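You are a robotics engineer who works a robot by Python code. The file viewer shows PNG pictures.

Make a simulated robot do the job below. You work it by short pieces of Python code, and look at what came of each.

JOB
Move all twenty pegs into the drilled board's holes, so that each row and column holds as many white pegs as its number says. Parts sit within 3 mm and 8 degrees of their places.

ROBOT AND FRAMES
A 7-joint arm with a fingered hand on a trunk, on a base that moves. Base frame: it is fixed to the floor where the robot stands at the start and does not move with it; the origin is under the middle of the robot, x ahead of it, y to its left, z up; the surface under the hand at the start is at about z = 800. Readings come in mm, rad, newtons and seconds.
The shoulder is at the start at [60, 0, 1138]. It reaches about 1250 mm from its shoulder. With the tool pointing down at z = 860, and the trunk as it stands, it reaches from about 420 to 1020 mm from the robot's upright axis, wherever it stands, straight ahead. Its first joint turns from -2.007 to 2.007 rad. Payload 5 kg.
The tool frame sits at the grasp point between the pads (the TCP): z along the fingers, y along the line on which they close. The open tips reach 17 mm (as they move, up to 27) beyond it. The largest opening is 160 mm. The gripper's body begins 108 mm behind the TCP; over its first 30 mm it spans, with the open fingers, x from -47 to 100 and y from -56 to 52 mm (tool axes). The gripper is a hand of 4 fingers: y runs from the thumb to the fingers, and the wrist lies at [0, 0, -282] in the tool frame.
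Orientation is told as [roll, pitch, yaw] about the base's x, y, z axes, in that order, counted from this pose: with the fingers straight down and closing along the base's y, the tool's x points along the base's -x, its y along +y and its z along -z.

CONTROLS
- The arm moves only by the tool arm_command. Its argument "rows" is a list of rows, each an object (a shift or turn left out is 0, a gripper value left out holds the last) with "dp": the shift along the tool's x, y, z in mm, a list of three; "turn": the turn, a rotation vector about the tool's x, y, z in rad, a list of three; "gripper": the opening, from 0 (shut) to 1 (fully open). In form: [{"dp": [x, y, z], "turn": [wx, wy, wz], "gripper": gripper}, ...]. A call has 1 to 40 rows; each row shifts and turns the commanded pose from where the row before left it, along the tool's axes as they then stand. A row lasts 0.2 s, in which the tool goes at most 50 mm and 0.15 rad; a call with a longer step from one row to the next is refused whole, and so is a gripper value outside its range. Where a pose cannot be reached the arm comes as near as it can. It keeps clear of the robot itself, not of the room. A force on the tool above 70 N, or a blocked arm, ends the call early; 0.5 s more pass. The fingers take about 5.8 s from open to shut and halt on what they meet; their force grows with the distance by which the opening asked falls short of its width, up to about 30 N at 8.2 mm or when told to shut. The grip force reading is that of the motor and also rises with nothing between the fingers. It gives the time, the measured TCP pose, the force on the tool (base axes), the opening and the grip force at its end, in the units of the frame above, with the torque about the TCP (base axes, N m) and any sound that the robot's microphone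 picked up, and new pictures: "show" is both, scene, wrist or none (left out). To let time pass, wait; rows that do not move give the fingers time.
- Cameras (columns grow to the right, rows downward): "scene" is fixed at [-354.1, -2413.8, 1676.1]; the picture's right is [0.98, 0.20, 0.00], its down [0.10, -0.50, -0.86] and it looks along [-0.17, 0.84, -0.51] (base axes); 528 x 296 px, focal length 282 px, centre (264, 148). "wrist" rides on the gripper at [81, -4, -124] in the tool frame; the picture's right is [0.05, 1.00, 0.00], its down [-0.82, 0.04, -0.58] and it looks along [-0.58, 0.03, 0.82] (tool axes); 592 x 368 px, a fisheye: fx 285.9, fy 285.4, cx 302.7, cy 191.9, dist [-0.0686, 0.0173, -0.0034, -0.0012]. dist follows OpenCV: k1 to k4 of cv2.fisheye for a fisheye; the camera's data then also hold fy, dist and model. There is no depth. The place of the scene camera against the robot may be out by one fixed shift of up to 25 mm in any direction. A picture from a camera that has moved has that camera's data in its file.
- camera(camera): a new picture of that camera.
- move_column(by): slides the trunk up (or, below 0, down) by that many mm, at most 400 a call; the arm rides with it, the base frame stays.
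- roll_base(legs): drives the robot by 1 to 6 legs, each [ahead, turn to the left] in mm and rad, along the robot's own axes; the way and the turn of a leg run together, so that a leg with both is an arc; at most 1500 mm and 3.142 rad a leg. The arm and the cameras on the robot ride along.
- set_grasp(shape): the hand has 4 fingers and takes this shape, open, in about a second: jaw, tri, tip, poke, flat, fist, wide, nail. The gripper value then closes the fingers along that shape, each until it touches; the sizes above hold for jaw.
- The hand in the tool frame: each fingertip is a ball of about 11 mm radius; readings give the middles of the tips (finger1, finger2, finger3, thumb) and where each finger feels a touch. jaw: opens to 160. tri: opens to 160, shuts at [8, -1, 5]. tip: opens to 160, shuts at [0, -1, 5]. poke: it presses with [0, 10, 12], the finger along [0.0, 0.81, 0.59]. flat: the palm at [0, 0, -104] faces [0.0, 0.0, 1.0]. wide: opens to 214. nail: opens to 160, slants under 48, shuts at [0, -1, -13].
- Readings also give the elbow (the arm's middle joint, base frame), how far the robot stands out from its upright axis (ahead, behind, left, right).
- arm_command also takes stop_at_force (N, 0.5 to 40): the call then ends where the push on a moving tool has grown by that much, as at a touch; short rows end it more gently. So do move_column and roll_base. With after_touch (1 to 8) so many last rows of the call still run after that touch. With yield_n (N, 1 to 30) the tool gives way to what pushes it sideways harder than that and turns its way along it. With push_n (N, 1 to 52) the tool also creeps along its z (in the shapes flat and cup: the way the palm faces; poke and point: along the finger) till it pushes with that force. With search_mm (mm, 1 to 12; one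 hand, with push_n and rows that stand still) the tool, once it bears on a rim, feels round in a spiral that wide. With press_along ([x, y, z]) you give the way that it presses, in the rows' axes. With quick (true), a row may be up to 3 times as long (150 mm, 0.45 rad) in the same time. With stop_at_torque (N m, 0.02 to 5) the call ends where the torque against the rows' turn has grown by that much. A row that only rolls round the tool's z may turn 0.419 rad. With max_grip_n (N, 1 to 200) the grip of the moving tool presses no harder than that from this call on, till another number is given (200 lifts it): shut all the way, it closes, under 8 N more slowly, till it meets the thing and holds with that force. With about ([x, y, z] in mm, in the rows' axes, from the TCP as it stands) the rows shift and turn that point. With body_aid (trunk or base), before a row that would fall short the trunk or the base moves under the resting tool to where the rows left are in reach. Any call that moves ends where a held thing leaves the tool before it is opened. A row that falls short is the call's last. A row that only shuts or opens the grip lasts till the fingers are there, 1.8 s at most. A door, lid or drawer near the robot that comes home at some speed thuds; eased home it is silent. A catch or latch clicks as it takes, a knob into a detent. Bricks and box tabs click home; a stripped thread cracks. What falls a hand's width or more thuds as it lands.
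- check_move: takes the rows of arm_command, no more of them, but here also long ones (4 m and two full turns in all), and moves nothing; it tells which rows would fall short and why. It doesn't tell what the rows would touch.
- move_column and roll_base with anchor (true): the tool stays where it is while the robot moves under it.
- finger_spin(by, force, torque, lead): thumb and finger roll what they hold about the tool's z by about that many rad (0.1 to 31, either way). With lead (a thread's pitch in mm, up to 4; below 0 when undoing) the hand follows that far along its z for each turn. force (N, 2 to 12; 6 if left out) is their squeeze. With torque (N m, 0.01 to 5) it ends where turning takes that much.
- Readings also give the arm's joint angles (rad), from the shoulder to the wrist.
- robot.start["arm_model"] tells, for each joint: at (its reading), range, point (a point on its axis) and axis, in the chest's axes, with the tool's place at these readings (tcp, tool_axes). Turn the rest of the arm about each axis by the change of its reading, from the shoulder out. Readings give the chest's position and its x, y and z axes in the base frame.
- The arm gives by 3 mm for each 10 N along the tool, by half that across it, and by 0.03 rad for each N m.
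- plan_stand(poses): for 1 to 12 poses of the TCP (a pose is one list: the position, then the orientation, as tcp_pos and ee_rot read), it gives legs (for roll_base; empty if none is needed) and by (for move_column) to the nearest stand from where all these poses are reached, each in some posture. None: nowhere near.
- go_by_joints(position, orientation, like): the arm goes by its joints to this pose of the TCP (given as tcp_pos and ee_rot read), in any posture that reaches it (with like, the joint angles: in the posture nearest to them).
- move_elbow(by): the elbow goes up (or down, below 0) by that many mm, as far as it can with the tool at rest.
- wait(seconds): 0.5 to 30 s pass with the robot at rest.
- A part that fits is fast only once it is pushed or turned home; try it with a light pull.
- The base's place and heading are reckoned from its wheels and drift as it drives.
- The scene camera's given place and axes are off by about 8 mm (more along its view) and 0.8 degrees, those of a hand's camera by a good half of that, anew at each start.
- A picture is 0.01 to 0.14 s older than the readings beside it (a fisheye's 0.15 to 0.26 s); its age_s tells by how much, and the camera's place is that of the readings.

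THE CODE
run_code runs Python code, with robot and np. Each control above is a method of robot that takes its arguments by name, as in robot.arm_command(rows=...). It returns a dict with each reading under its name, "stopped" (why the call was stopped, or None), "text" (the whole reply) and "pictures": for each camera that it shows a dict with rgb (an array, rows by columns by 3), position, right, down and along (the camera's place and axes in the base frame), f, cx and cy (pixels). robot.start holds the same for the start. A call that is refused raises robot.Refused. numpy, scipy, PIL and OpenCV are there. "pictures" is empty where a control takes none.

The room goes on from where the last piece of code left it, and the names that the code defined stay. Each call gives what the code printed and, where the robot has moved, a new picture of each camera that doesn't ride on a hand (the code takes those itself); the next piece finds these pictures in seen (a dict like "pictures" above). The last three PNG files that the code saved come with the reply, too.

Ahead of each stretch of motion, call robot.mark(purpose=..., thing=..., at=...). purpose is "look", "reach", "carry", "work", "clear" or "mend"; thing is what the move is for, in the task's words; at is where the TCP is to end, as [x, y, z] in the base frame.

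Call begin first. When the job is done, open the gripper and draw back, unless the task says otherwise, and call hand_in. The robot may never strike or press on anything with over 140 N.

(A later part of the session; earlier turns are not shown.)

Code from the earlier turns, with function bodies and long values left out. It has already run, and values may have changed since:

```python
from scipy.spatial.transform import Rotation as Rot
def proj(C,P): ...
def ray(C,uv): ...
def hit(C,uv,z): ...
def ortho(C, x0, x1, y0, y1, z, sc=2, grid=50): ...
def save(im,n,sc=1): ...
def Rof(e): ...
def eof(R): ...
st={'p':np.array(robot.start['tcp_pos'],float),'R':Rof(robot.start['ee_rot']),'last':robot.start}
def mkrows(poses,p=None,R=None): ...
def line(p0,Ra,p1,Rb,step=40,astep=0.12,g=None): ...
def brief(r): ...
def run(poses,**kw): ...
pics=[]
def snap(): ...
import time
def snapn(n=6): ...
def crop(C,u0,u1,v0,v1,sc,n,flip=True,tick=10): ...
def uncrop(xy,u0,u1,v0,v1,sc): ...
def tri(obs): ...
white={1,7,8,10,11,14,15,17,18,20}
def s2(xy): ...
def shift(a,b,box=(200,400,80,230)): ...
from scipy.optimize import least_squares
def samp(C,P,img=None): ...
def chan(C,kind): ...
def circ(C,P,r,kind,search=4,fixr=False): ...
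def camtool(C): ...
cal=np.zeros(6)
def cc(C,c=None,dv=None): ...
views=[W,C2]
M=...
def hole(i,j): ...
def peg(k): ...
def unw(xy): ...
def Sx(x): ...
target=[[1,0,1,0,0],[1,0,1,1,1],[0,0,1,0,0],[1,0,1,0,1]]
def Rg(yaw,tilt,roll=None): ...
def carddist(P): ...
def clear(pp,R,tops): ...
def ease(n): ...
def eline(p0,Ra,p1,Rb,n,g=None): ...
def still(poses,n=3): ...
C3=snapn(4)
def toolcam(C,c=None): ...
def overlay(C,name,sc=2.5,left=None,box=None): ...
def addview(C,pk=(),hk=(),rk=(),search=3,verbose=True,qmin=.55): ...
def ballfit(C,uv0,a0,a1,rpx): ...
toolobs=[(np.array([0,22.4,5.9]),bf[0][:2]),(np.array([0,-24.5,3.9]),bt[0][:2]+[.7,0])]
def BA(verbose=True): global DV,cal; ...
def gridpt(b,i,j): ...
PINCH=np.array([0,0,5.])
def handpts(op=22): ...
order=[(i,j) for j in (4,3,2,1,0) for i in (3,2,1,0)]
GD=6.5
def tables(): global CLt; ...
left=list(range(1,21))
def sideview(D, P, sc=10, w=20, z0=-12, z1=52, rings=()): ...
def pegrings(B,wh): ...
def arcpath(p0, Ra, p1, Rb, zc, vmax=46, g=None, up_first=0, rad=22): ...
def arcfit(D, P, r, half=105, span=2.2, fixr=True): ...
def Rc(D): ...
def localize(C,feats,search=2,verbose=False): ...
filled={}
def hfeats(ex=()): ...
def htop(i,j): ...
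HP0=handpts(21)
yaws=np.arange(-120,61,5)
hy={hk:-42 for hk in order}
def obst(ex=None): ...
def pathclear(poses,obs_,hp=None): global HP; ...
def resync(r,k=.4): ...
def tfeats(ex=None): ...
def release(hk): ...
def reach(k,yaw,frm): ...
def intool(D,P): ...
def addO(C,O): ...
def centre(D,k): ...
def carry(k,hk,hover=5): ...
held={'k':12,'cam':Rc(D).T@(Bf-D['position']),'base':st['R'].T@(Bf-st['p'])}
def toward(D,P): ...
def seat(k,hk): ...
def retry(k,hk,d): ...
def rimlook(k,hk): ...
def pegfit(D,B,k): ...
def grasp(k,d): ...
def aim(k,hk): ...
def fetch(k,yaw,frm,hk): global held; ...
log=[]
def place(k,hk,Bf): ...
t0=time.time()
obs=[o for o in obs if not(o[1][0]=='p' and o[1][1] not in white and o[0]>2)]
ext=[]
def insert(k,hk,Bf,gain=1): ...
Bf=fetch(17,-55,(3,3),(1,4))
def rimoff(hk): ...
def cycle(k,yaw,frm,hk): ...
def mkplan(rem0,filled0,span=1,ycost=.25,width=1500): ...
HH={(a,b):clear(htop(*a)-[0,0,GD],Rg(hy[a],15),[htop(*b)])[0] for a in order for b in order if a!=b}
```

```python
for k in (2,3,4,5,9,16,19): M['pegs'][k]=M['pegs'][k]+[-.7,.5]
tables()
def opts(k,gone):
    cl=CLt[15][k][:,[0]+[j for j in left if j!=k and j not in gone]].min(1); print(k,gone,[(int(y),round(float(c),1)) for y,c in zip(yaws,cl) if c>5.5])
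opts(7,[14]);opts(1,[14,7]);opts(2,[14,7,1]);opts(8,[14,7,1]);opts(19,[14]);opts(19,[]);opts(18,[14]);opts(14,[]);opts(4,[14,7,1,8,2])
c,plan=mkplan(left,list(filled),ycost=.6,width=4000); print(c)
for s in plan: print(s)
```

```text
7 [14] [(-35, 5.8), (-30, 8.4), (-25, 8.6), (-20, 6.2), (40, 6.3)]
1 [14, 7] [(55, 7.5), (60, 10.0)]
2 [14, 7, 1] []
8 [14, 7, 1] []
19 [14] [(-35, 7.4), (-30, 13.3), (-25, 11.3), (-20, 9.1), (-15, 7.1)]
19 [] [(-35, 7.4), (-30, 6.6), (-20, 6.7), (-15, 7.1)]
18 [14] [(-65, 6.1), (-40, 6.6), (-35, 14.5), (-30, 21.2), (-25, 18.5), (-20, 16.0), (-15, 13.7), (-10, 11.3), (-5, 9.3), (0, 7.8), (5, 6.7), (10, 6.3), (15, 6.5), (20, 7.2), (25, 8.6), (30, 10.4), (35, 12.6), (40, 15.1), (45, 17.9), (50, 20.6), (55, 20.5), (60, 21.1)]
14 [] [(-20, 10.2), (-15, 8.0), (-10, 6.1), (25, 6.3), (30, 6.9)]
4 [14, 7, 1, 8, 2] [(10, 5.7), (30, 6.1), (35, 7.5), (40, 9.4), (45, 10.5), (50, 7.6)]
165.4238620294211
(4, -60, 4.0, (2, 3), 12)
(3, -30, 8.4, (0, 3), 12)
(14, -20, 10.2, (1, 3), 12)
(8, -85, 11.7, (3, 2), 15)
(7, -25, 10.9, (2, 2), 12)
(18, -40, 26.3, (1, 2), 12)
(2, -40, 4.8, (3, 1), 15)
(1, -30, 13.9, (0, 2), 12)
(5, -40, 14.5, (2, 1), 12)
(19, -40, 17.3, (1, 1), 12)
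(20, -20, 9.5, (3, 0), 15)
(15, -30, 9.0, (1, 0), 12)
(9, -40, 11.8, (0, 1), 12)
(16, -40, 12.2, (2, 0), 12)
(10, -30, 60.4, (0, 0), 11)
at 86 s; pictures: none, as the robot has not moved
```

```python
c,plan=mkplan(left,list(filled),ycost=.2,width=4000); print(c)
for s in plan: print(s)
def reach(k,yaw,frm):
    R=Rg(yaw,15); p=peg(k)-[0,0,GD]-R@PINCH+[0,0,.5 if k in white else 1.2]
    poses=arcpath(st['p'],st['R'],p,R,p[2]+46,rad=20)
    c=pathclear(poses,[peg(j) for j in left if j!=k]+[htop(*h) for h in filled if h!=frm],HP0); print('path clear',c,len(poses)); assert c[0]>3.5 and c[1]>7
    t=robot.check_move(rows=mkrows(poses)[0])['text']; assert t.startswith('every row is in reach'),t
    robot.mark(purpose='reach',thing=('white' if k in white else 'silver')+' peg',at=list(map(float,p)))
    return poses
def centre(D,k):
    e=intool(D,peg(k)-[0,0,GD-(0 if k in white else 1)])-PINCH-[0,-.5,0]; d=st['R']@e; print('centring',d.round(2)); d[2]=0 if abs(d[2])<2 else d[2]
    assert np.linalg.norm(d)<4.5
    return d
last=(2,4)
def nxt(n):
    global last
    for i in range(n):
        k,yaw,_,hk,_=plan[0]; print('=====',k,yaw,hk)
        if not cycle(k,yaw,last,hk): return
        plan.pop(0); last=hk
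if [s[0] for s in plan[:2]]==[5,1]: nxt(2)
```

```text
75.0578320775593
(5, -40, 10.9, (2, 3), 12)
(1, 60, 10.0, (1, 3), 12)
(14, -35, 12.5, (3, 2), 15)
(7, -40, 15.9, (2, 2), 12)
(18, -40, 26.3, (1, 2), 12)
(9, 55, 8.1, (0, 3), 12)
(8, -25, 9.9, (0, 2), 12)
(19, -40, 17.3, (3, 1), 15)
(4, 20, 10.2, (2, 1), 12)
(2, -35, 10.1, (1, 1), 12)
(3, -30, 11.2, (0, 1), 12)
(20, -15, 12.4, (3, 0), 15)
(16, -40, 12.2, (2, 0), 12)
(10, -40, 40.4, (1, 0), 12)
(15, -30, 101.9, (0, 0), 11)
===== 5 -40 (2, 3)
pick clear [10.9 24.5] place clear [12.1 56.1]
t 87.7 tcp [677.0, -344.7, 846.1] rot [0.06, -0.268, -0.805] F [0.4, 0.6, 0.0] open 20.5 ff 0.2 stop None
[[30.1, 121.1, -13.0], [0.7, 21.5, 6.1], [-30.2, 123.4, -14.4], [0.2, -22.9, 4.7]] None
path clear [ 8.7 18. ] 15
t 91.2 tcp [744.4, -13.6, 853.3] rot [0.058, -0.268, -0.702] F [0.1, 0.9, -0.2] open 20.4 ff 0.1 stop None
loc 5 [ 0.0258  0.2066  0.4076  0.0004 -0.001  -0.0001] res 0.81
foot vs model [-0.72  0.13  0.  ] 0.11 93
centring [-2.06  1.82  0.31]
t 93.3 tcp [741.5, -11.0, 852.2] rot [0.058, -0.268, -0.702] F [0.1, 0.5, 0.2] open 10.5 ff 7.6 stop None
[[30.0, 104.2, 1.5], [0.0, 14.9, 6.7], [-30.0, 103.1, 1.1], [0.2, -16.3, 4.6]] [None, [-1.7, 7.2, 5.2], None, [0.9, -6.1, 3.7]]
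loc 6 [ 0.2651 -0.7352  0.063  -0.     -0.001  -0.0003] res 0.67
foot after grasp [0.91 0.31 0.  ] 0.12 111
{'k': 5, 'cam': array([  2.29229345, -36.26544682, 172.28912925]), 'base': array([ 9.11546634, -1.9683488 , 38.64331431])}
path clear [11.5 27.1] 15
peg clear [25.4 84.6]
t 97.0 tcp [674.7, -300.3, 858.2] rot [0.058, -0.268, -0.702] F [0.1, 0.4, -1.2] open 10.5 ff 7.4 stop None
[ 675.  -299.7  858.7]
loc 9 [-0.8326 -0.2313 -0.0112 -0.0004  0.0002  0.0005] res 0.23
pred [-0.36 -0.37  5.66] fit [-0.29 -0.38  5.66] 0.12 96 foot [ 0.11 -0.82  5.66] [ 0.1  48.25]
rim [0.04 0.32 0.  ] [ 0.11 48.45]
t 98.9 tcp [675.6, -298.7, 845.6] rot [0.058, -0.268, -0.702] F [0.0, 0.2, 0.9] open 10.5 ff 7.2 stop stopped in row 7: the force on the tool changed by as much as was asked; the commanded pose now lies on the row's line, as far along as the tool got
sunk 6.9 [ 675.  -299.4  845.3] [[29.3, 95.3, 3.4], [0.0, 14.9, 6.7], [-29.9, 95.3, 3.8], [0.2, -16.3, 4.6]] [None, [-0.6, 7.1, 5.2], None, [1.5, -5.7, 3.1]]
drift [ 1.35 -0.27] foot z -8.0
SEATED
===== 1 60 (1, 3)
pick clear [10.  71.6] place clear [12.1 44.1]
t 100.6 tcp [675.7, -298.8, 845.3] rot [0.058, -0.268, -0.702] F [0.5, -0.2, 0.7] open 20.3 ff 0.0 stop None
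[[30.2, 121.1, -11.7], [-0.5, 19.9, 6.4], [-29.8, 122.3, -13.5], [-0.2, -22.8, 3.9]] None
path clear [10.1 56.6] 21
t 105.4 tcp [731.6, 146.0, 852.0] rot [0.054, -0.256, 1.048] F [0.3, 0.7, -0.2] open 20.8 ff 0.2 stop None
loc 9 [ 0.0994 -0.8573  0.4122  0.0009  0.0005 -0.0002] res 0.36
foot vs model [0.51 0.31 0.  ] 0.14 52
centring [-1.71  1.93 -0.98]
t 107.5 tcp [729.7, 147.6, 852.4] rot [0.054, -0.256, 1.048] F [-0.5, 0.5, 0.2] open 9.3 ff 7.1 stop None
[[30.0, 107.7, -2.2], [0.1, 14.9, 6.7], [-29.6, 102.8, 1.1], [0.0, -16.3, 4.1]] [None, [1.0, 7.0, 4.8], None, [0.5, -5.6, 4.8]]
loc 9 [-0.3792  0.8801  2.1174  0.0016  0.001  -0.0008] res 0.37
foot after grasp [0.5  0.64 0.  ] 0.17 51
{'k': 1, 'cam': array([  2.11810752, -36.47444461, 172.80901868]), 'base': array([ 8.97815356, -2.13624583, 39.18853135])}
path clear [10.4 45.1] 22
peg clear [14.2 80.2]
t 112.6 tcp [722.9, -297.0, 860.2] rot [0.055, -0.268, -0.698] F [0.4, 0.6, -0.8] open 9.3 ff 7.3 stop None
[ 721.8 -297.5  859.2]
loc 7 [ 0.2448 -0.6101  0.7413 -0.0004 -0.0005  0.0004] res 0.23
pred [ 0.29 -0.44  7.47] fit [ 0.37 -0.39  7.47] 0.1 106 foot [ 0.31 -0.36  7.47] [  0.1  111.51]
rim [-0.11 -0.06  0.  ] [ 0.16 54.99]
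t 114.1 tcp [720.0, -298.1, 852.2] rot [0.055, -0.268, -0.698] F [-0.3, 0.1, -0.7] open 9.3 ff 7.1 stop stopped in row 5: the force on the tool changed by as much as was asked; the commanded pose now lies on the row's line, as far along as the tool got
sunk 0.5 [ 721.3 -297.6  851.9] [[30.4, 99.0, 3.3], [0.1, 14.9, 6.7], [-29.7, 93.6, 5.3], [0.0, -16.3, 4.1]] [None, [1.6, 7.0, 4.7], None, [-0.1, -5.1, 4.3]]
drift [ 0.1  -0.65] foot z -1.7
ON RIM
at 114 s; pictures: scene, t.png, w.png, a.png
```

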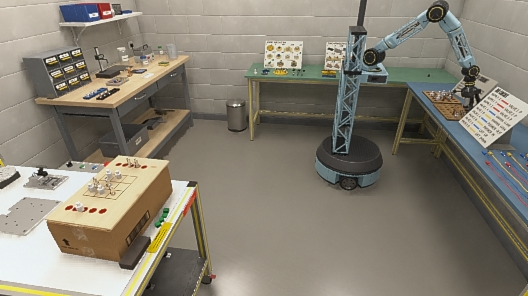

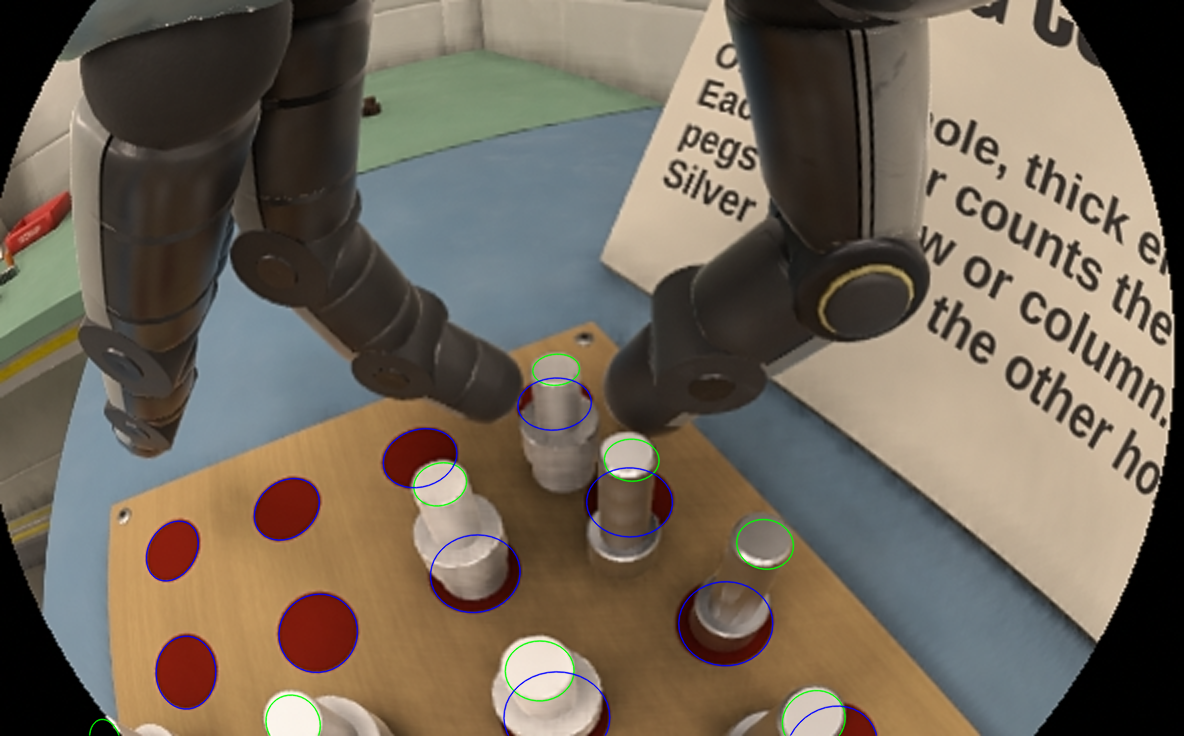

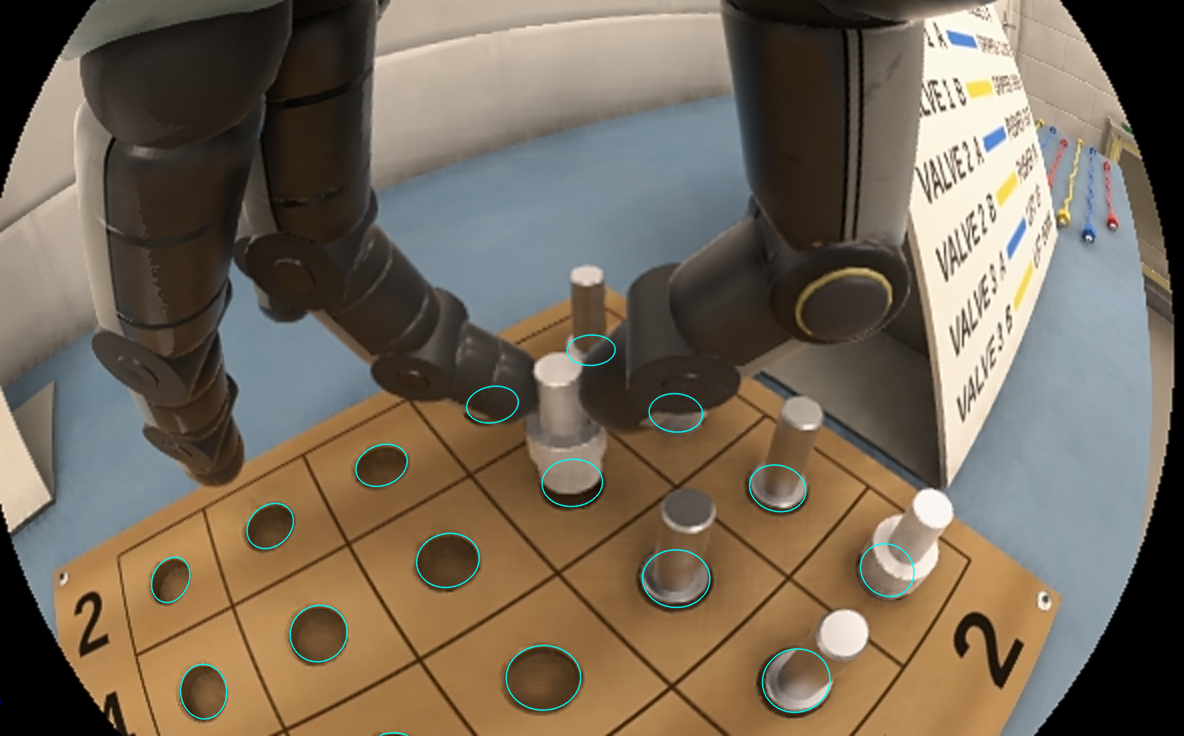

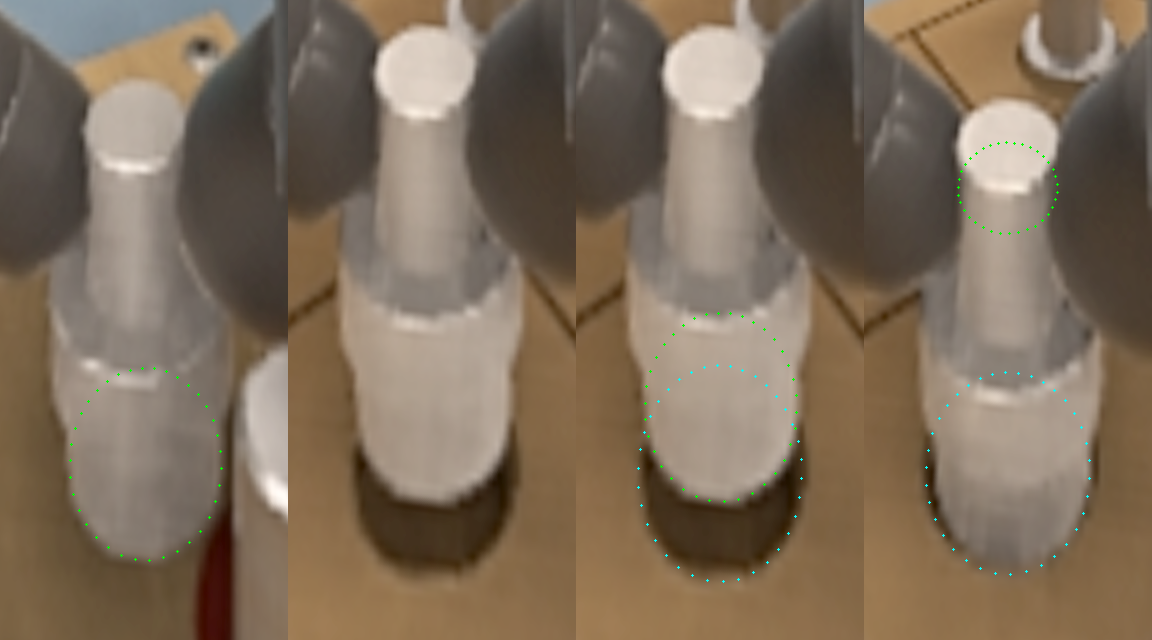

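```python
def rimlook(k,hk):
    H=hole(*hk); C=snapn(4); D,O=localize(C,hfeats([hk])+(tfeats() if hk[1]<2 else []),verbose=True); B=D['position']+Rc(D)@held['cam']; print('pred',B-H); B[2]=H[2]; Bf,e,m=pegfit(D,B,k); u=toward(D,H)
    print(Bf-H,u,e,m,'toward',(Bf-H)@u)
    save(np.hstack([sideview(D,H,z0=-22,z1=28,sc=16,w=18),sideview(D,H,z0=-22,z1=28,sc=16,w=18,rings=[(H,10.2,(0,255,255)),(Bf,9.5,(0,255,0))])]),'a.png'); return Bf-H
off=rimlook(1,(1,3))
```

```text
loc 7 [ 0.2641 -1.1533  0.3719 -0.0005 -0.0004 -0.0001] res 0.19
pred [-0.1071616  -1.13756141 -1.73753902]
[-0.23827822 -0.15669962  0.        ] [-0.84921816  0.52804215  0.        ] 0.16588960919583862 42.24434 toward 0.11960618259201213
at 114 s; pictures: a.png
```

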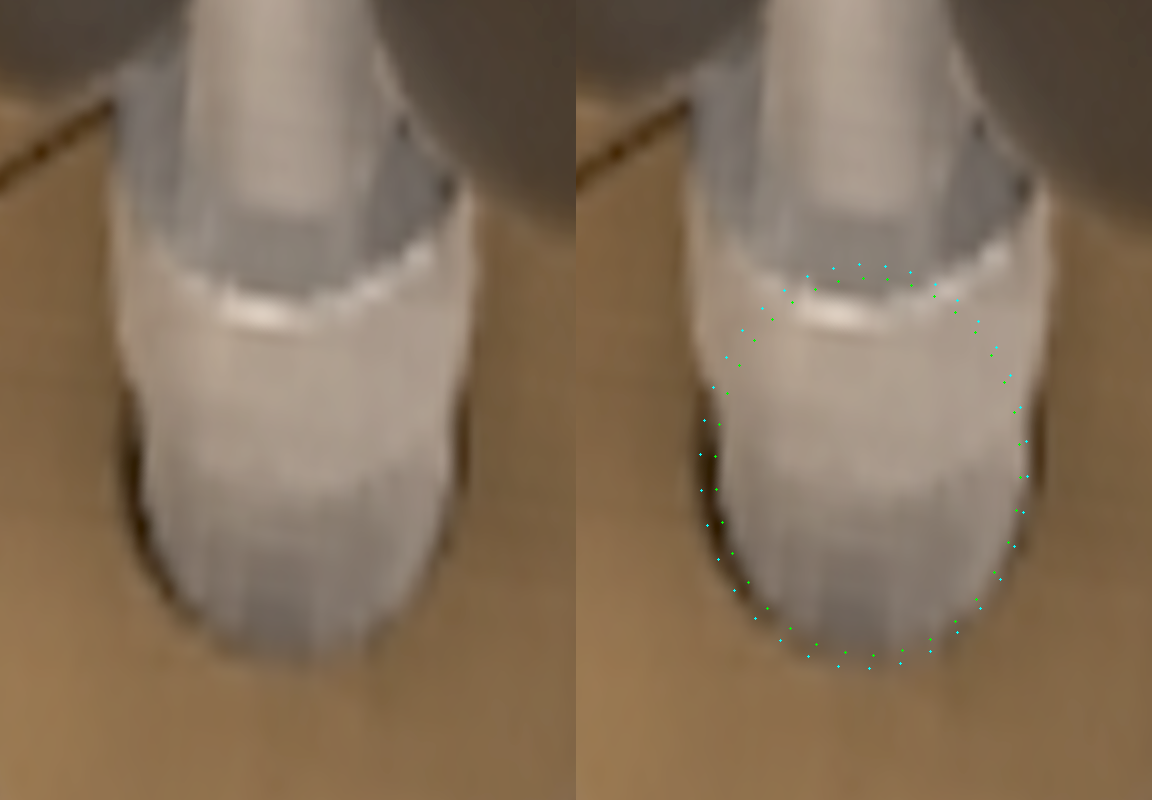

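```python
def deeper(k,hk,d=(0,0),n=6):
    p0=st['p'].copy();R=st['R'];z0=st['last']['tcp_pos'][2];H=hole(*hk)
    r=run([(p0+[d[0],d[1],-z],R,None) for z in (1.5,3.5,5.5,7,8.5,10,11.5)[:n]],stop_at_force=3)
    if r['stopped']: st['p']=np.r_[st['p'][:2],r['tcp_pos'][2]-.3]
    C=snapn(3); D,O=localize(C,hfeats([hk])+(tfeats() if hk[1]<2 else [])); B=D['position']+Rc(D)@held['cam']; print('down',round(z0-r['tcp_pos'][2],1),'foot',(B-H).round(1))
    save(sideview(D,H,z0=-22,z1=58,sc=8,w=18,rings=[(H,10.2,(0,255,255)),(htop(*hk)+[0,0,0 if k in white else 1.3],6.2,(0,255,0))]),'b.png',1.5)
    ok=(B-H)[2]<-6
    if ok: filled[hk]=k
    return ok
print(deeper(1,(1,3),(.2,.4)))
```

```text
t 115.8 tcp [721.3, -296.5, 846.1] rot [0.055, -0.268, -0.698] F [-0.2, -0.3, 0.1] open 9.3 ff 7.2 stop stopped in row 6: the force on the tool changed by as much as was asked; the commanded pose now lies on the row's line, as far along as the tool got
down 6.1 foot [ 0.  -0.2 -7.6]
True
at 116 s; pictures: scene, b.png
```

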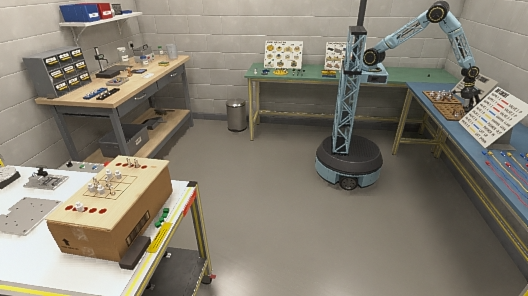

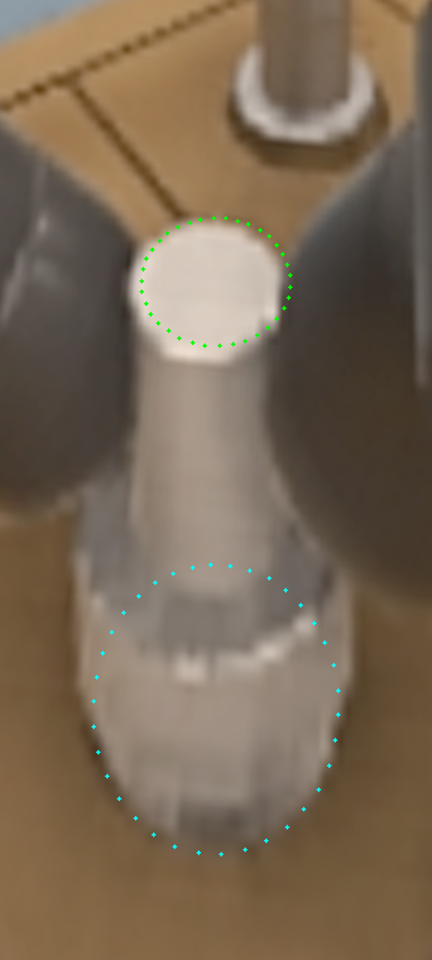

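```python
plan.pop(0); last=(1,3)
def BA(verbose=True):
    global cal,DV
    from scipy.sparse import lil_matrix
    nv=len(views)
    x0=np.r_[cal,M['board'],M['ztop'],np.concatenate([M['pegs'][k] for k in range(1,21)]),M['tray'],np.zeros(6*nv)]
    byv=[[o for o in obs if o[0]==vi] for vi in range(nv)]
    def pt(x,key):
        if key[0]=='h': return gridpt(x[6:11],key[1],key[2])
        if key[0]=='r': return gridpt(x[52:58],key[1],key[2])
        return np.r_[x[12+2*(key[1]-1):12+2*key[1]],x[11]+(0 if key[1] in white else 1.2)]
    keys={o[1] for o in obs}
    def f(x):
        res=[x[:3]/4,x[3:6]/0.008]; PT={k:pt(x,k) for k in keys}
        T=toolcam(C3,x[:6])
        for P,uv in toolobs: res.append((proj(T,P)-uv)/1.0)
        for vi,C in enumerate(views):
            dv=x[58+6*vi:64+6*vi]; res+=[dv[:3]/.6,dv[3:]/.001]
            if not byv[vi]: continue
            D=cc(C,x[:6],dv); P=np.array([PT[o[1]] for o in byv[vi]])
            res.append(((proj(D,P)-np.array([o[2] for o in byv[vi]]))/(0.6 if vi==0 else .35)).ravel())
        return np.concatenate(res)
    s=least_squares(f,x0,loss='soft_l1',f_scale=1.5,x_scale='jac',max_nfev=15); x=s.x
    cal=x[:6];M['board']=x[6:11];M['ztop']=x[11];M['tray']=x[52:58];DV=x[58:].reshape(-1,6)
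    for k in range(1,21): M['pegs'][k]=x[12+2*(k-1):12+2*k]
    print(cal.round(4),M['board'].round(3),M['tray'].round(3),M['ztop'])
BA()
st['R']=Rot.from_euler('z',-.002).as_matrix()@st['R']
FF=np.array([-.4,.9,0])
def reach(k,yaw,frm):
    R=Rg(yaw,15); p=peg(k)-[0,0,GD]-R@PINCH+[0,0,.2 if k in white else 1.2]+FF
    poses=arcpath(st['p'],st['R'],p,R,p[2]+46,rad=20)
    c=pathclear(poses,[peg(j) for j in left if j!=k]+[htop(*h) for h in filled if h!=frm],HP0); print('path clear',c,len(poses)); assert c[0]>3.5 and c[1]>7
    t=robot.check_move(rows=mkrows(poses)[0])['text']; assert t.startswith('every row is in reach'),t
    robot.mark(purpose='reach',thing=('white' if k in white else 'silver')+' peg',at=list(map(float,p)))
    return poses
def insert(k,hk,Bf,gain=1):
    H=hole(*hk); d=H-Bf; h=-d[2]; p0=st['p'].copy(); R=st['R']; z0=st['last']['tcp_pos'][2]; d=d*gain
    assert np.linalg.norm(d[:2])<5 and 1.5<h<10
    zs=[h*.35,h-1,h+1.5,h+4,h+6.5,h+8.5,h+10,h+11.5,h+13]
    poses=[(p0+[d[0],d[1],-z],R,None) for z in zs]
    r=run(poses,stop_at_force=3)
    zm=r['tcp_pos'][2]
    if r['stopped']: st['p']=np.r_[st['p'][:2],zm-.3]
    print('sunk',round(z0-zm-h,1),st['p'].round(1),r.get('touch'))
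    return r,z0-zm-h
ZB=.3; DRIFT=np.array([.2,.2,0])
nxt(3)
```

```text
[-2.252  -3.5352  0.7895  0.0001  0.0003  0.0027] [ 764.081 -155.19     0.042   46.958  814.242] [740.624 176.384   0.041  48.213 812.578  50.088] 854.5001193882033
===== 14 -35 (3, 2)
pick clear [12.5 98.6] place clear [ 14.8 114.9]
t 117.5 tcp [721.3, -296.4, 845.8] rot [0.055, -0.268, -0.698] F [-1.1, -0.4, -0.6] open 21.6 ff 0.1 stop None
[[30.2, 122.8, -14.2], [-0.6, 20.8, 5.6], [-29.8, 123.7, -14.1], [0.7, -23.3, 3.7]] None
path clear [12.3 45.2] 16
t 121.3 tcp [645.4, 84.2, 849.1] rot [0.057, -0.269, -0.612] F [0.6, 0.4, -0.3] open 21.5 ff 0.1 stop None
loc 11 [ 1.3397  0.0192 -0.3331  0.0004 -0.0001  0.0002] res 0.26
foot vs model [ 0.54 -0.28  0.  ] 0.11 68
centring [-0.41 -0.07  2.6 ]
t 123.4 tcp [644.0, 83.8, 853.5] rot [0.057, -0.269, -0.612] F [0.7, 0.6, -0.5] open 9.9 ff 7.4 stop None
[[30.8, 102.7, 1.3], [0.0, 14.9, 5.9], [-30.7, 102.0, 1.5], [-0.2, -16.1, 3.6]] [None, [0.5, 7.2, 5.1], None, [0.6, -6.1, 3.9]]
loc 11 [-0.1261 -0.2349  0.3032  0.0002  0.0001 -0.0006] res 0.33
foot after grasp [ 1.07 -0.06  0.  ] 0.1 71
{'k': 14, 'cam': array([  2.53572274, -35.9122917 , 173.87978383]), 'base': array([ 8.21459264, -1.59963796, 39.40552466])}
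path clear [ 14.9 101. ] 16
peg clear [ 17.9 131.1]
t 127.3 tcp [624.8, -256.0, 859.6] rot [0.053, -0.27, -0.702] F [-1.0, -0.8, -0.1] open 9.2 ff 7.2 stop None
[ 625.1 -254.   859.5]
loc 7 [ 0.0701 -0.5821 -0.2587 -0.0004  0.0003 -0.0002] res 0.29
pred [ 0.65 -1.59  6.62] fit [ 0.08 -1.93  6.62] 0.09 97 foot [ 0.03 -1.89  6.62] [ 0.08 93.98]
rim [0.11 0.27 0.  ] [ 0.14 54.04]
t 129.2 tcp [625.1, -253.1, 846.7] rot [0.057, -0.263, -0.702] F [0.7, -0.7, 1.1] open 9.2 ff 6.7 stop stopped in row 7: the force on the tool changed by as much as was asked; the commanded pose now lies on the row's line, as far along as the tool got
sunk 6.3 [ 624.9 -252.1  846.4] [None, [0.7, 7.6, 4.5], None, [0.5, -6.2, 5.5]]
drift [-0.04  0.52] foot z -7.4
SEATED
===== 7 -40 (2, 2)
pick clear [15.7 48.5] place clear [ 12.1 100.2]
t 130.9 tcp [625.1, -253.0, 846.4] rot [0.06, -0.264, -0.703] F [1.3, 0.3, 0.5] open 19.5 ff 0.0 stop None
[[29.7, 124.1, -13.9], [0.4, 21.0, 7.0], [-30.5, 121.8, -14.0], [0.3, -23.1, 4.2]] None
path clear [16.6 48.8] 16
t 134.6 tcp [692.3, 127.2, 853.4] rot [0.057, -0.264, -0.702] F [-0.2, 0.4, -1.1] open 19.5 ff 0.1 stop None
loc 11 [-0.2369 -1.244  -0.2091 -0.0003  0.0007  0.0004] res 0.27
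foot vs model [ 0.47 -0.16  0.  ] 0.09 88
centring [-0.66  0.42 -0.5 ]
t 136.5 tcp [692.0, 128.4, 851.9] rot [0.057, -0.264, -0.702] F [0.0, -0.5, 0.9] open 7.4 ff 6.9 stop None
[[29.9, 105.8, -1.3], [-0.1, 13.9, 5.6], [-30.2, 105.9, -0.6], [-0.3, -17.0, 3.5]] [None, [-1.2, 5.9, 5.7], None, [-0.3, -5.6, 5.1]]
loc 10 [-0.2624  1.1238  0.3104  0.0003 -0.0001 -0.0003] res 0.26
foot after grasp [ 0.65 -0.2   0.  ] 0.09 79
{'k': 7, 'cam': array([  1.62543964, -35.78068203, 173.51732575]), 'base': array([ 8.27258792, -2.51397557, 39.0341279 ])}
path clear [15.8 50.4] 17
peg clear [ 16.  120.7]
t 140.6 tcp [670.9, -252.0, 858.5] rot [0.055, -0.268, -0.698] F [-0.7, 0.2, -1.4] open 7.0 ff 6.8 stop None
[ 672.7 -251.4  859.2]
loc 7 [ 0.1242 -0.2316 -0.0261  0.0001  0.0002 -0.    ] res 0.23
pred [-0.68 -0.83  5.17] fit [-0.68 -0.81  5.17] 0.08 96 foot [-0.71 -0.77  5.17] [ 0.09 89.79]
rim [0.26 0.36 0.  ] [ 0.11 45.08]
t 142.9 tcp [672.1, -252.3, 846.2] rot [0.055, -0.268, -0.698] F [0.5, 0.0, 0.9] open 7.6 ff 7.4 stop stopped in row 9: the force on the tool changed by as much as was asked; the commanded pose now lies on the row's line, as far along as the tool got
sunk 7.1 [ 673.4 -250.6  845.9] [None, [-1.2, 6.1, 6.0], None, [0.9, -6.4, 5.2]]
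drift [ 0.63 -0.14] foot z -7.9
SEATED
===== 18 -40 (1, 2)
pick clear [ 26.6 139.7] place clear [12.1 91.3]
t 144.7 tcp [672.2, -252.3, 845.8] rot [0.055, -0.268, -0.698] F [-0.3, -0.3, -0.9] open 19.4 ff 0.1 stop None
[[29.4, 122.7, -12.1], [-0.2, 20.9, 7.4], [-29.9, 125.0, -15.5], [0.2, -22.6, 3.8]] None
path clear [ 12.2 101.5] 15
t 148.2 tcp [590.9, 87.5, 850.7] rot [0.055, -0.268, -0.698] F [0.8, -0.7, 0.3] open 19.4 ff 0.1 stop None
loc 10 [ 0.6373 -0.1666 -0.0681  0.0005 -0.0004 -0.0007] res 0.22
foot vs model [ 0.43 -0.35  0.  ] 0.07 33
centring [-0.2  -1.59  2.41]
t 150.1 tcp [590.0, 84.5, 851.6] rot [0.055, -0.268, -0.698] F [0.0, 0.1, -0.3] open 8.7 ff 6.9 stop None
[[30.0, 104.3, 0.2], [-0.3, 14.3, 5.9], [-30.3, 105.4, 0.6], [-0.3, -17.0, 4.2]] [None, [-1.0, 5.9, 6.4], None, [1.1, -7.1, 4.7]]
loc 10 [-0.438   0.9027 -0.3021 -0.0003  0.0002  0.0006] res 0.38
foot after grasp [ 0.7  -1.35  0.  ] 0.1 43
{'k': 18, 'cam': array([  1.50896674, -35.96618562, 173.93475059]), 'base': array([ 8.17765616, -2.62575672, 39.48213901])}
path clear [15.7 93.1] 16
peg clear [ 20.1 140.3]
t 154.1 tcp [720.4, -250.4, 861.9] rot [0.059, -0.269, -0.7] F [0.6, -0.8, -0.2] open 8.7 ff 7.2 stop None
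[ 719.5 -249.2  859.6]
loc 5 [-0.614   0.3204 -0.6796  0.0003  0.0007 -0.0003] res 0.25
pred [ 1.67 -1.04  7.18] fit [ 1.64 -0.96  7.18] 0.09 94 foot [ 1.58 -0.93  7.18] [ 0.1  96.53]
rim [ 0.25 -0.21  0.  ] [ 0.07 48.09]
t 155.6 tcp [715.7, -249.3, 852.3] rot [0.059, -0.269, -0.7] F [0.1, 0.3, 2.5] open 10.0 ff 7.3 stop stopped in row 5: the force on the tool changed by as much as was asked; the commanded pose now lies on the row's line, as far along as the tool got
sunk 2.4 [ 717.9 -248.6  852. ] [None, [-2.2, 6.1, 6.3], None, [0.9, -5.9, 4.4]]
drift [-0.97  0.06] foot z -1.3
ON RIM
at 156 s; pictures: scene, t.png, w.png, a.png
```

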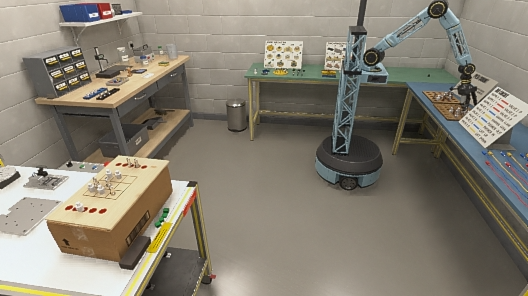

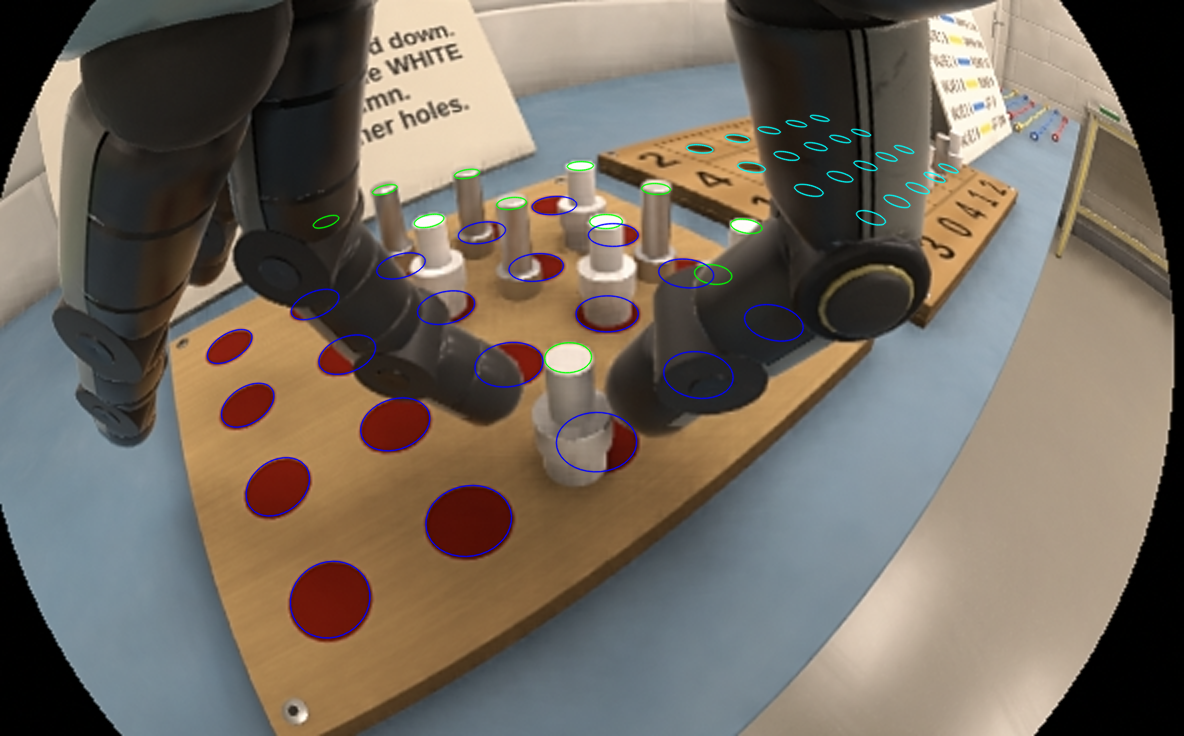

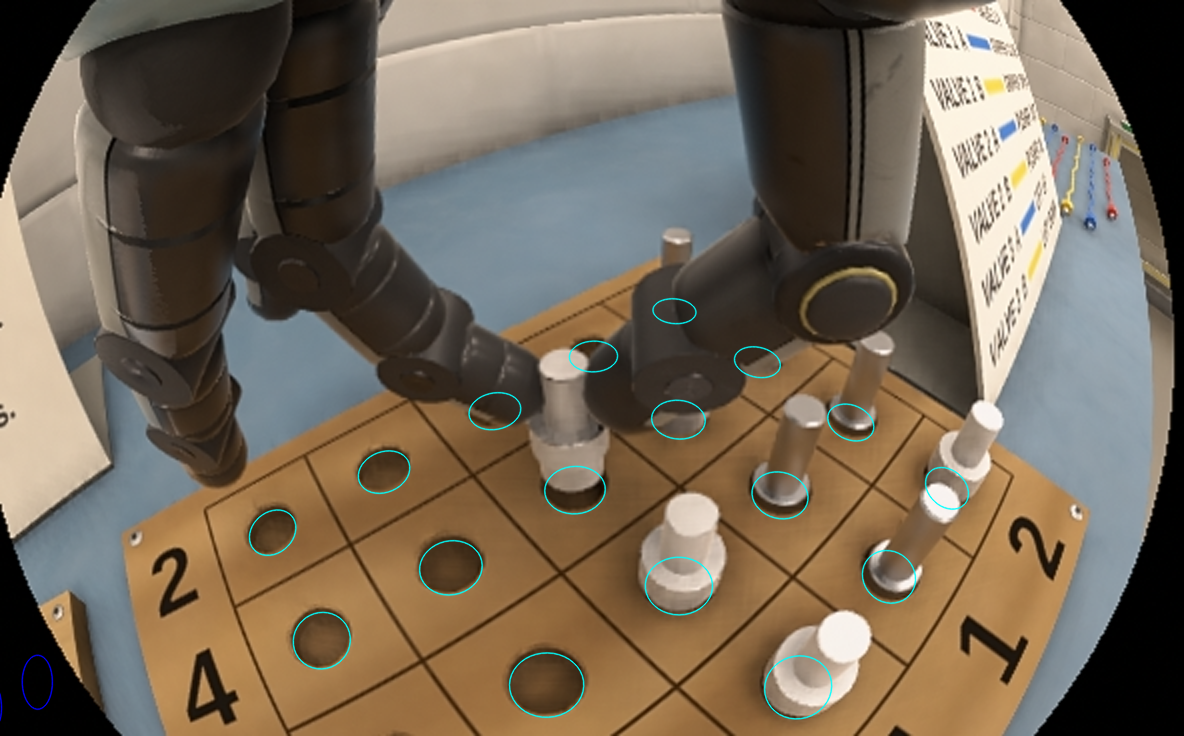

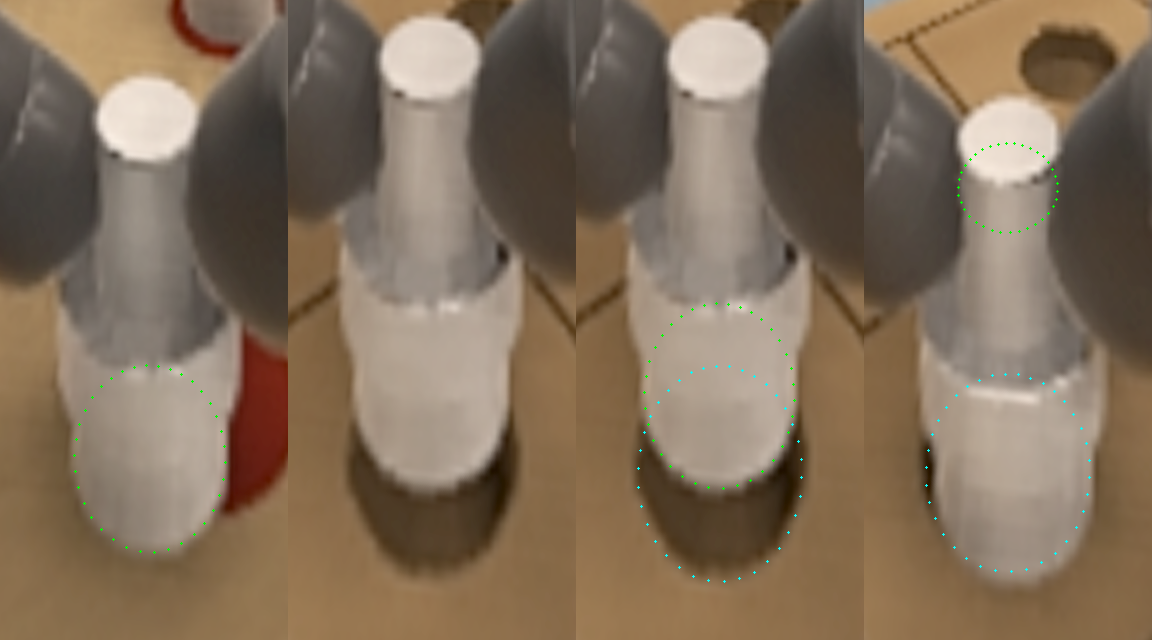

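```python
off=rimlook(18,(1,2))
def mend(k,hk,off):
    H=hole(*hk); D,O=localize(pics[-1],hfeats([hk])+(tfeats() if hk[1]<2 else [])); c0=held['cam']; held['cam']=Rc(D).T@(H+off-D['position']); print(c0,held['cam'])
    p0=st['p'].copy();R=st['R']
    robot.mark(purpose='mend',thing=('white' if k in white else 'silver')+' peg',at=list(map(float,p0+[-off[0],-off[1],-7])))
    r=run(still([(p0+[0,0,3],R,None),(p0+[-off[0],-off[1],3.8],R,None)],3))
    C,D,O,B,Bf,im=aim(k,hk); save(im,'c.png',1.5); return Bf
assert 0.6<np.linalg.norm(off)<3.5
Bf=mend(18,(1,2),off)
```

```text
loc 5 [ 0.1619  0.7457  0.2022  0.0004 -0.0002  0.0004] res 0.26
pred [-0.9841604  -0.34450281 -1.33876224]
[-1.71533414  0.15840038  0.        ] [-0.84592733  0.53329818  0.        ] 0.0572743869571779 43.39075 toward 1.535522661999603
[  1.50896674 -35.96618562 173.93475059] [  1.53701206 -35.48566923 172.40239017]
t 156.7 tcp [718.7, -248.1, 856.6] rot [0.059, -0.269, -0.7] F [0.5, -0.9, -0.9] open 10.0 ff 7.3 stop None
loc 5 [-0.4331 -0.0117 -0.2842  0.      0.0005  0.0002] res 0.26
pred [0.35 0.81 2.9 ] fit [0.18 0.85 2.9 ] 0.06 101 foot [0.11 0.86 2.9 ] [  0.07 101.46]
at 157 s; pictures: scene, a.png, c.png
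```

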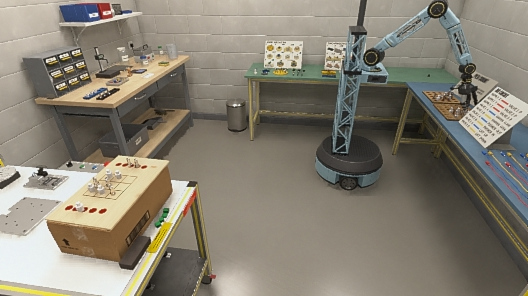

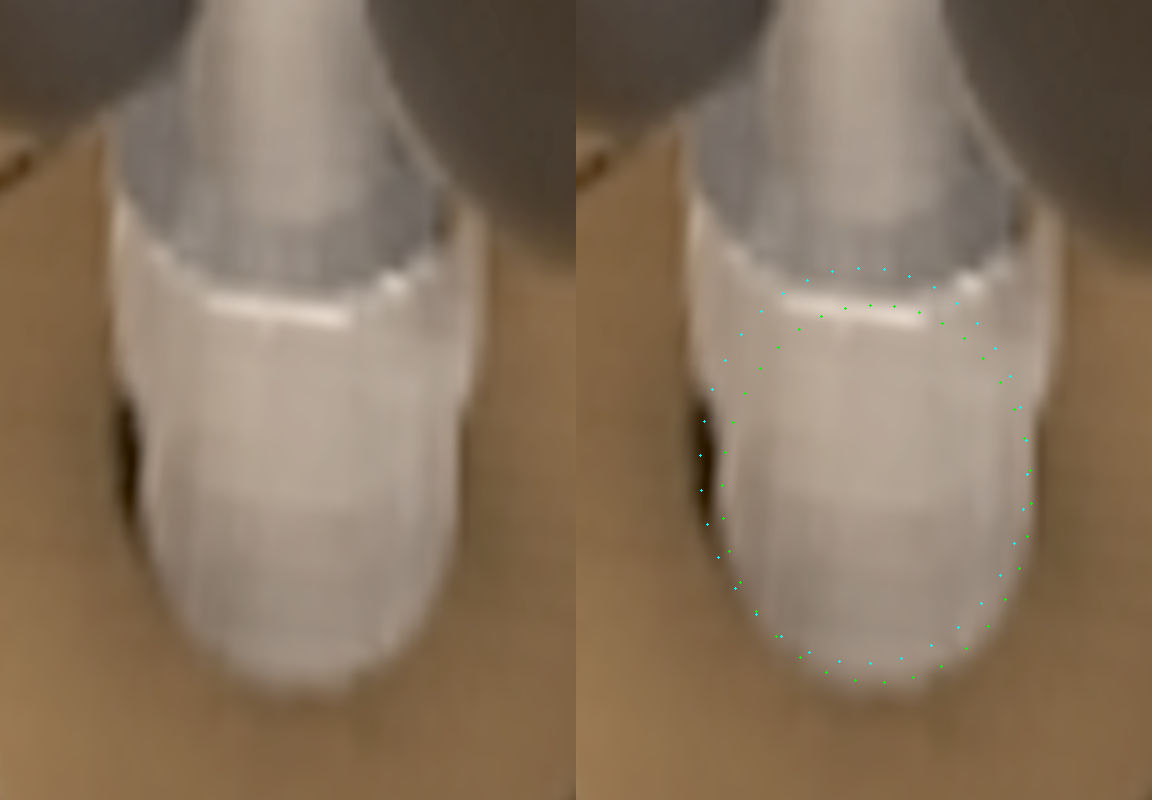

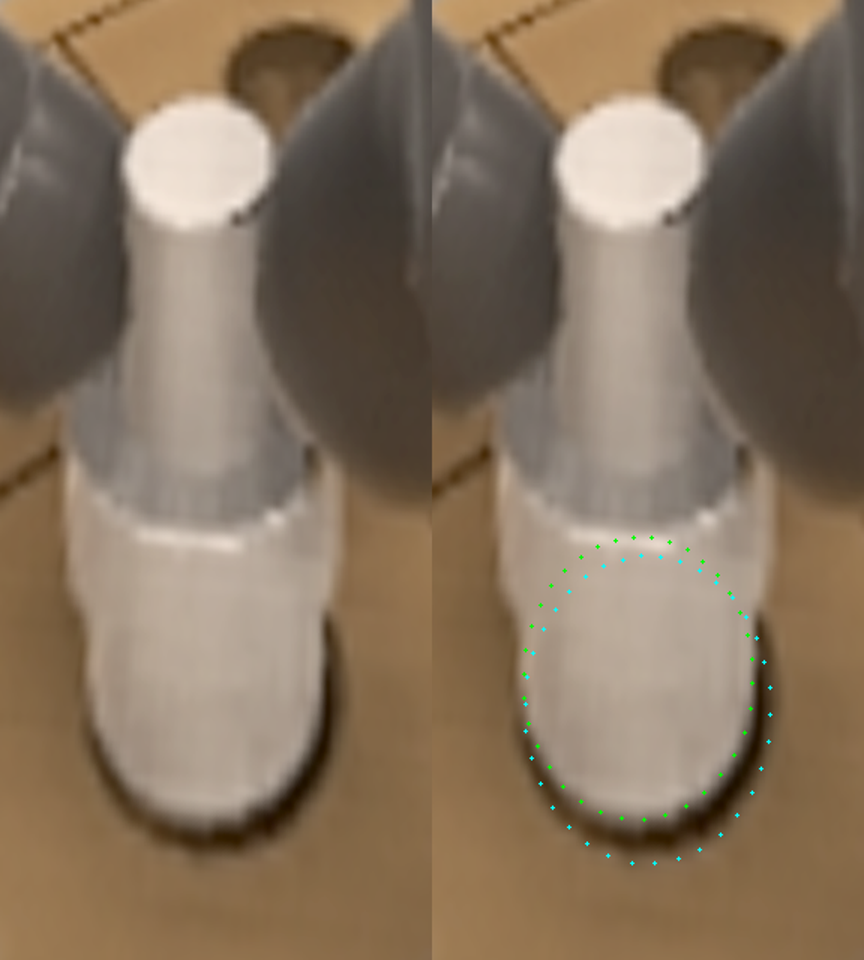

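```python
ZB=.7
def place(k,hk,Bf,bias=np.array([-.3,.3,0])):
    H=hole(*hk); D=localize(pics[-1],hfeats([hk])+(tfeats() if hk[1]<2 else []))[0]; B0=D['position']+Rc(D)@held['cam']
    c=(H-Bf+bias)*[.72,.68,1]
    r,sunk=insert(k,hk,H-c)
    C=snapn(3); D,O=localize(C,hfeats([hk])+(tfeats() if hk[1]<2 else [])); B=D['position']+Rc(D)@held['cam']
    dr=(B-B0)-c; log.append((k,hk,c[:2].round(2),dr[:2].round(2),round(sunk,1))); print('corr',c.round(2),'drift',dr[:2].round(2),'foot z',round((B-H)[2],1))
    im=sideview(D,H,z0=-22,z1=58,sc=8,w=18,rings=[(H,10.2,(0,255,255)),(htop(*hk)+[0,0,0 if k in white else 1.3],6.2,(0,255,0))]); held['im2']=im; save(im,'b.png',1.5)
    ok=(B-H)[2]<-5.5 and sunk>4.
    if ok: filled[hk]=k
    print('SEATED' if ok else 'ON RIM'); return ok
if place(18,(1,2),Bf,np.zeros(3)): plan.pop(0); last=(1,2)
print(plan)
```

```text
t 158.9 tcp [719.0, -250.2, 844.6] rot [0.059, -0.269, -0.7] F [0.4, -1.1, 1.4] open 10.0 ff 6.9 stop stopped in row 9: the force on the tool changed by as much as was asked; the commanded pose now lies on the row's line, as far along as the tool got
sunk 9.1 [ 719.5 -249.3  844.3] [None, [-1.0, 5.1, 6.2], None, [0.6, -6.2, 4.0]]
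corr [-0.1  -0.58 -2.9 ] drift [ 0.11 -0.62] foot z -8.1
SEATED
[(9, 55, 8.1, (0, 3), 12), (8, -25, 9.9, (0, 2), 12), (19, -40, 17.3, (3, 1), 15), (4, 20, 10.2, (2, 1), 12), (2, -35, 10.1, (1, 1), 12), (3, -30, 11.2, (0, 1), 12), (20, -15, 12.4, (3, 0), 15), (16, -40, 12.2, (2, 0), 12), (10, -40, 40.4, (1, 0), 12), (15, -30, 101.9, (0, 0), 11)]
at 159 s; pictures: scene, b.png
```

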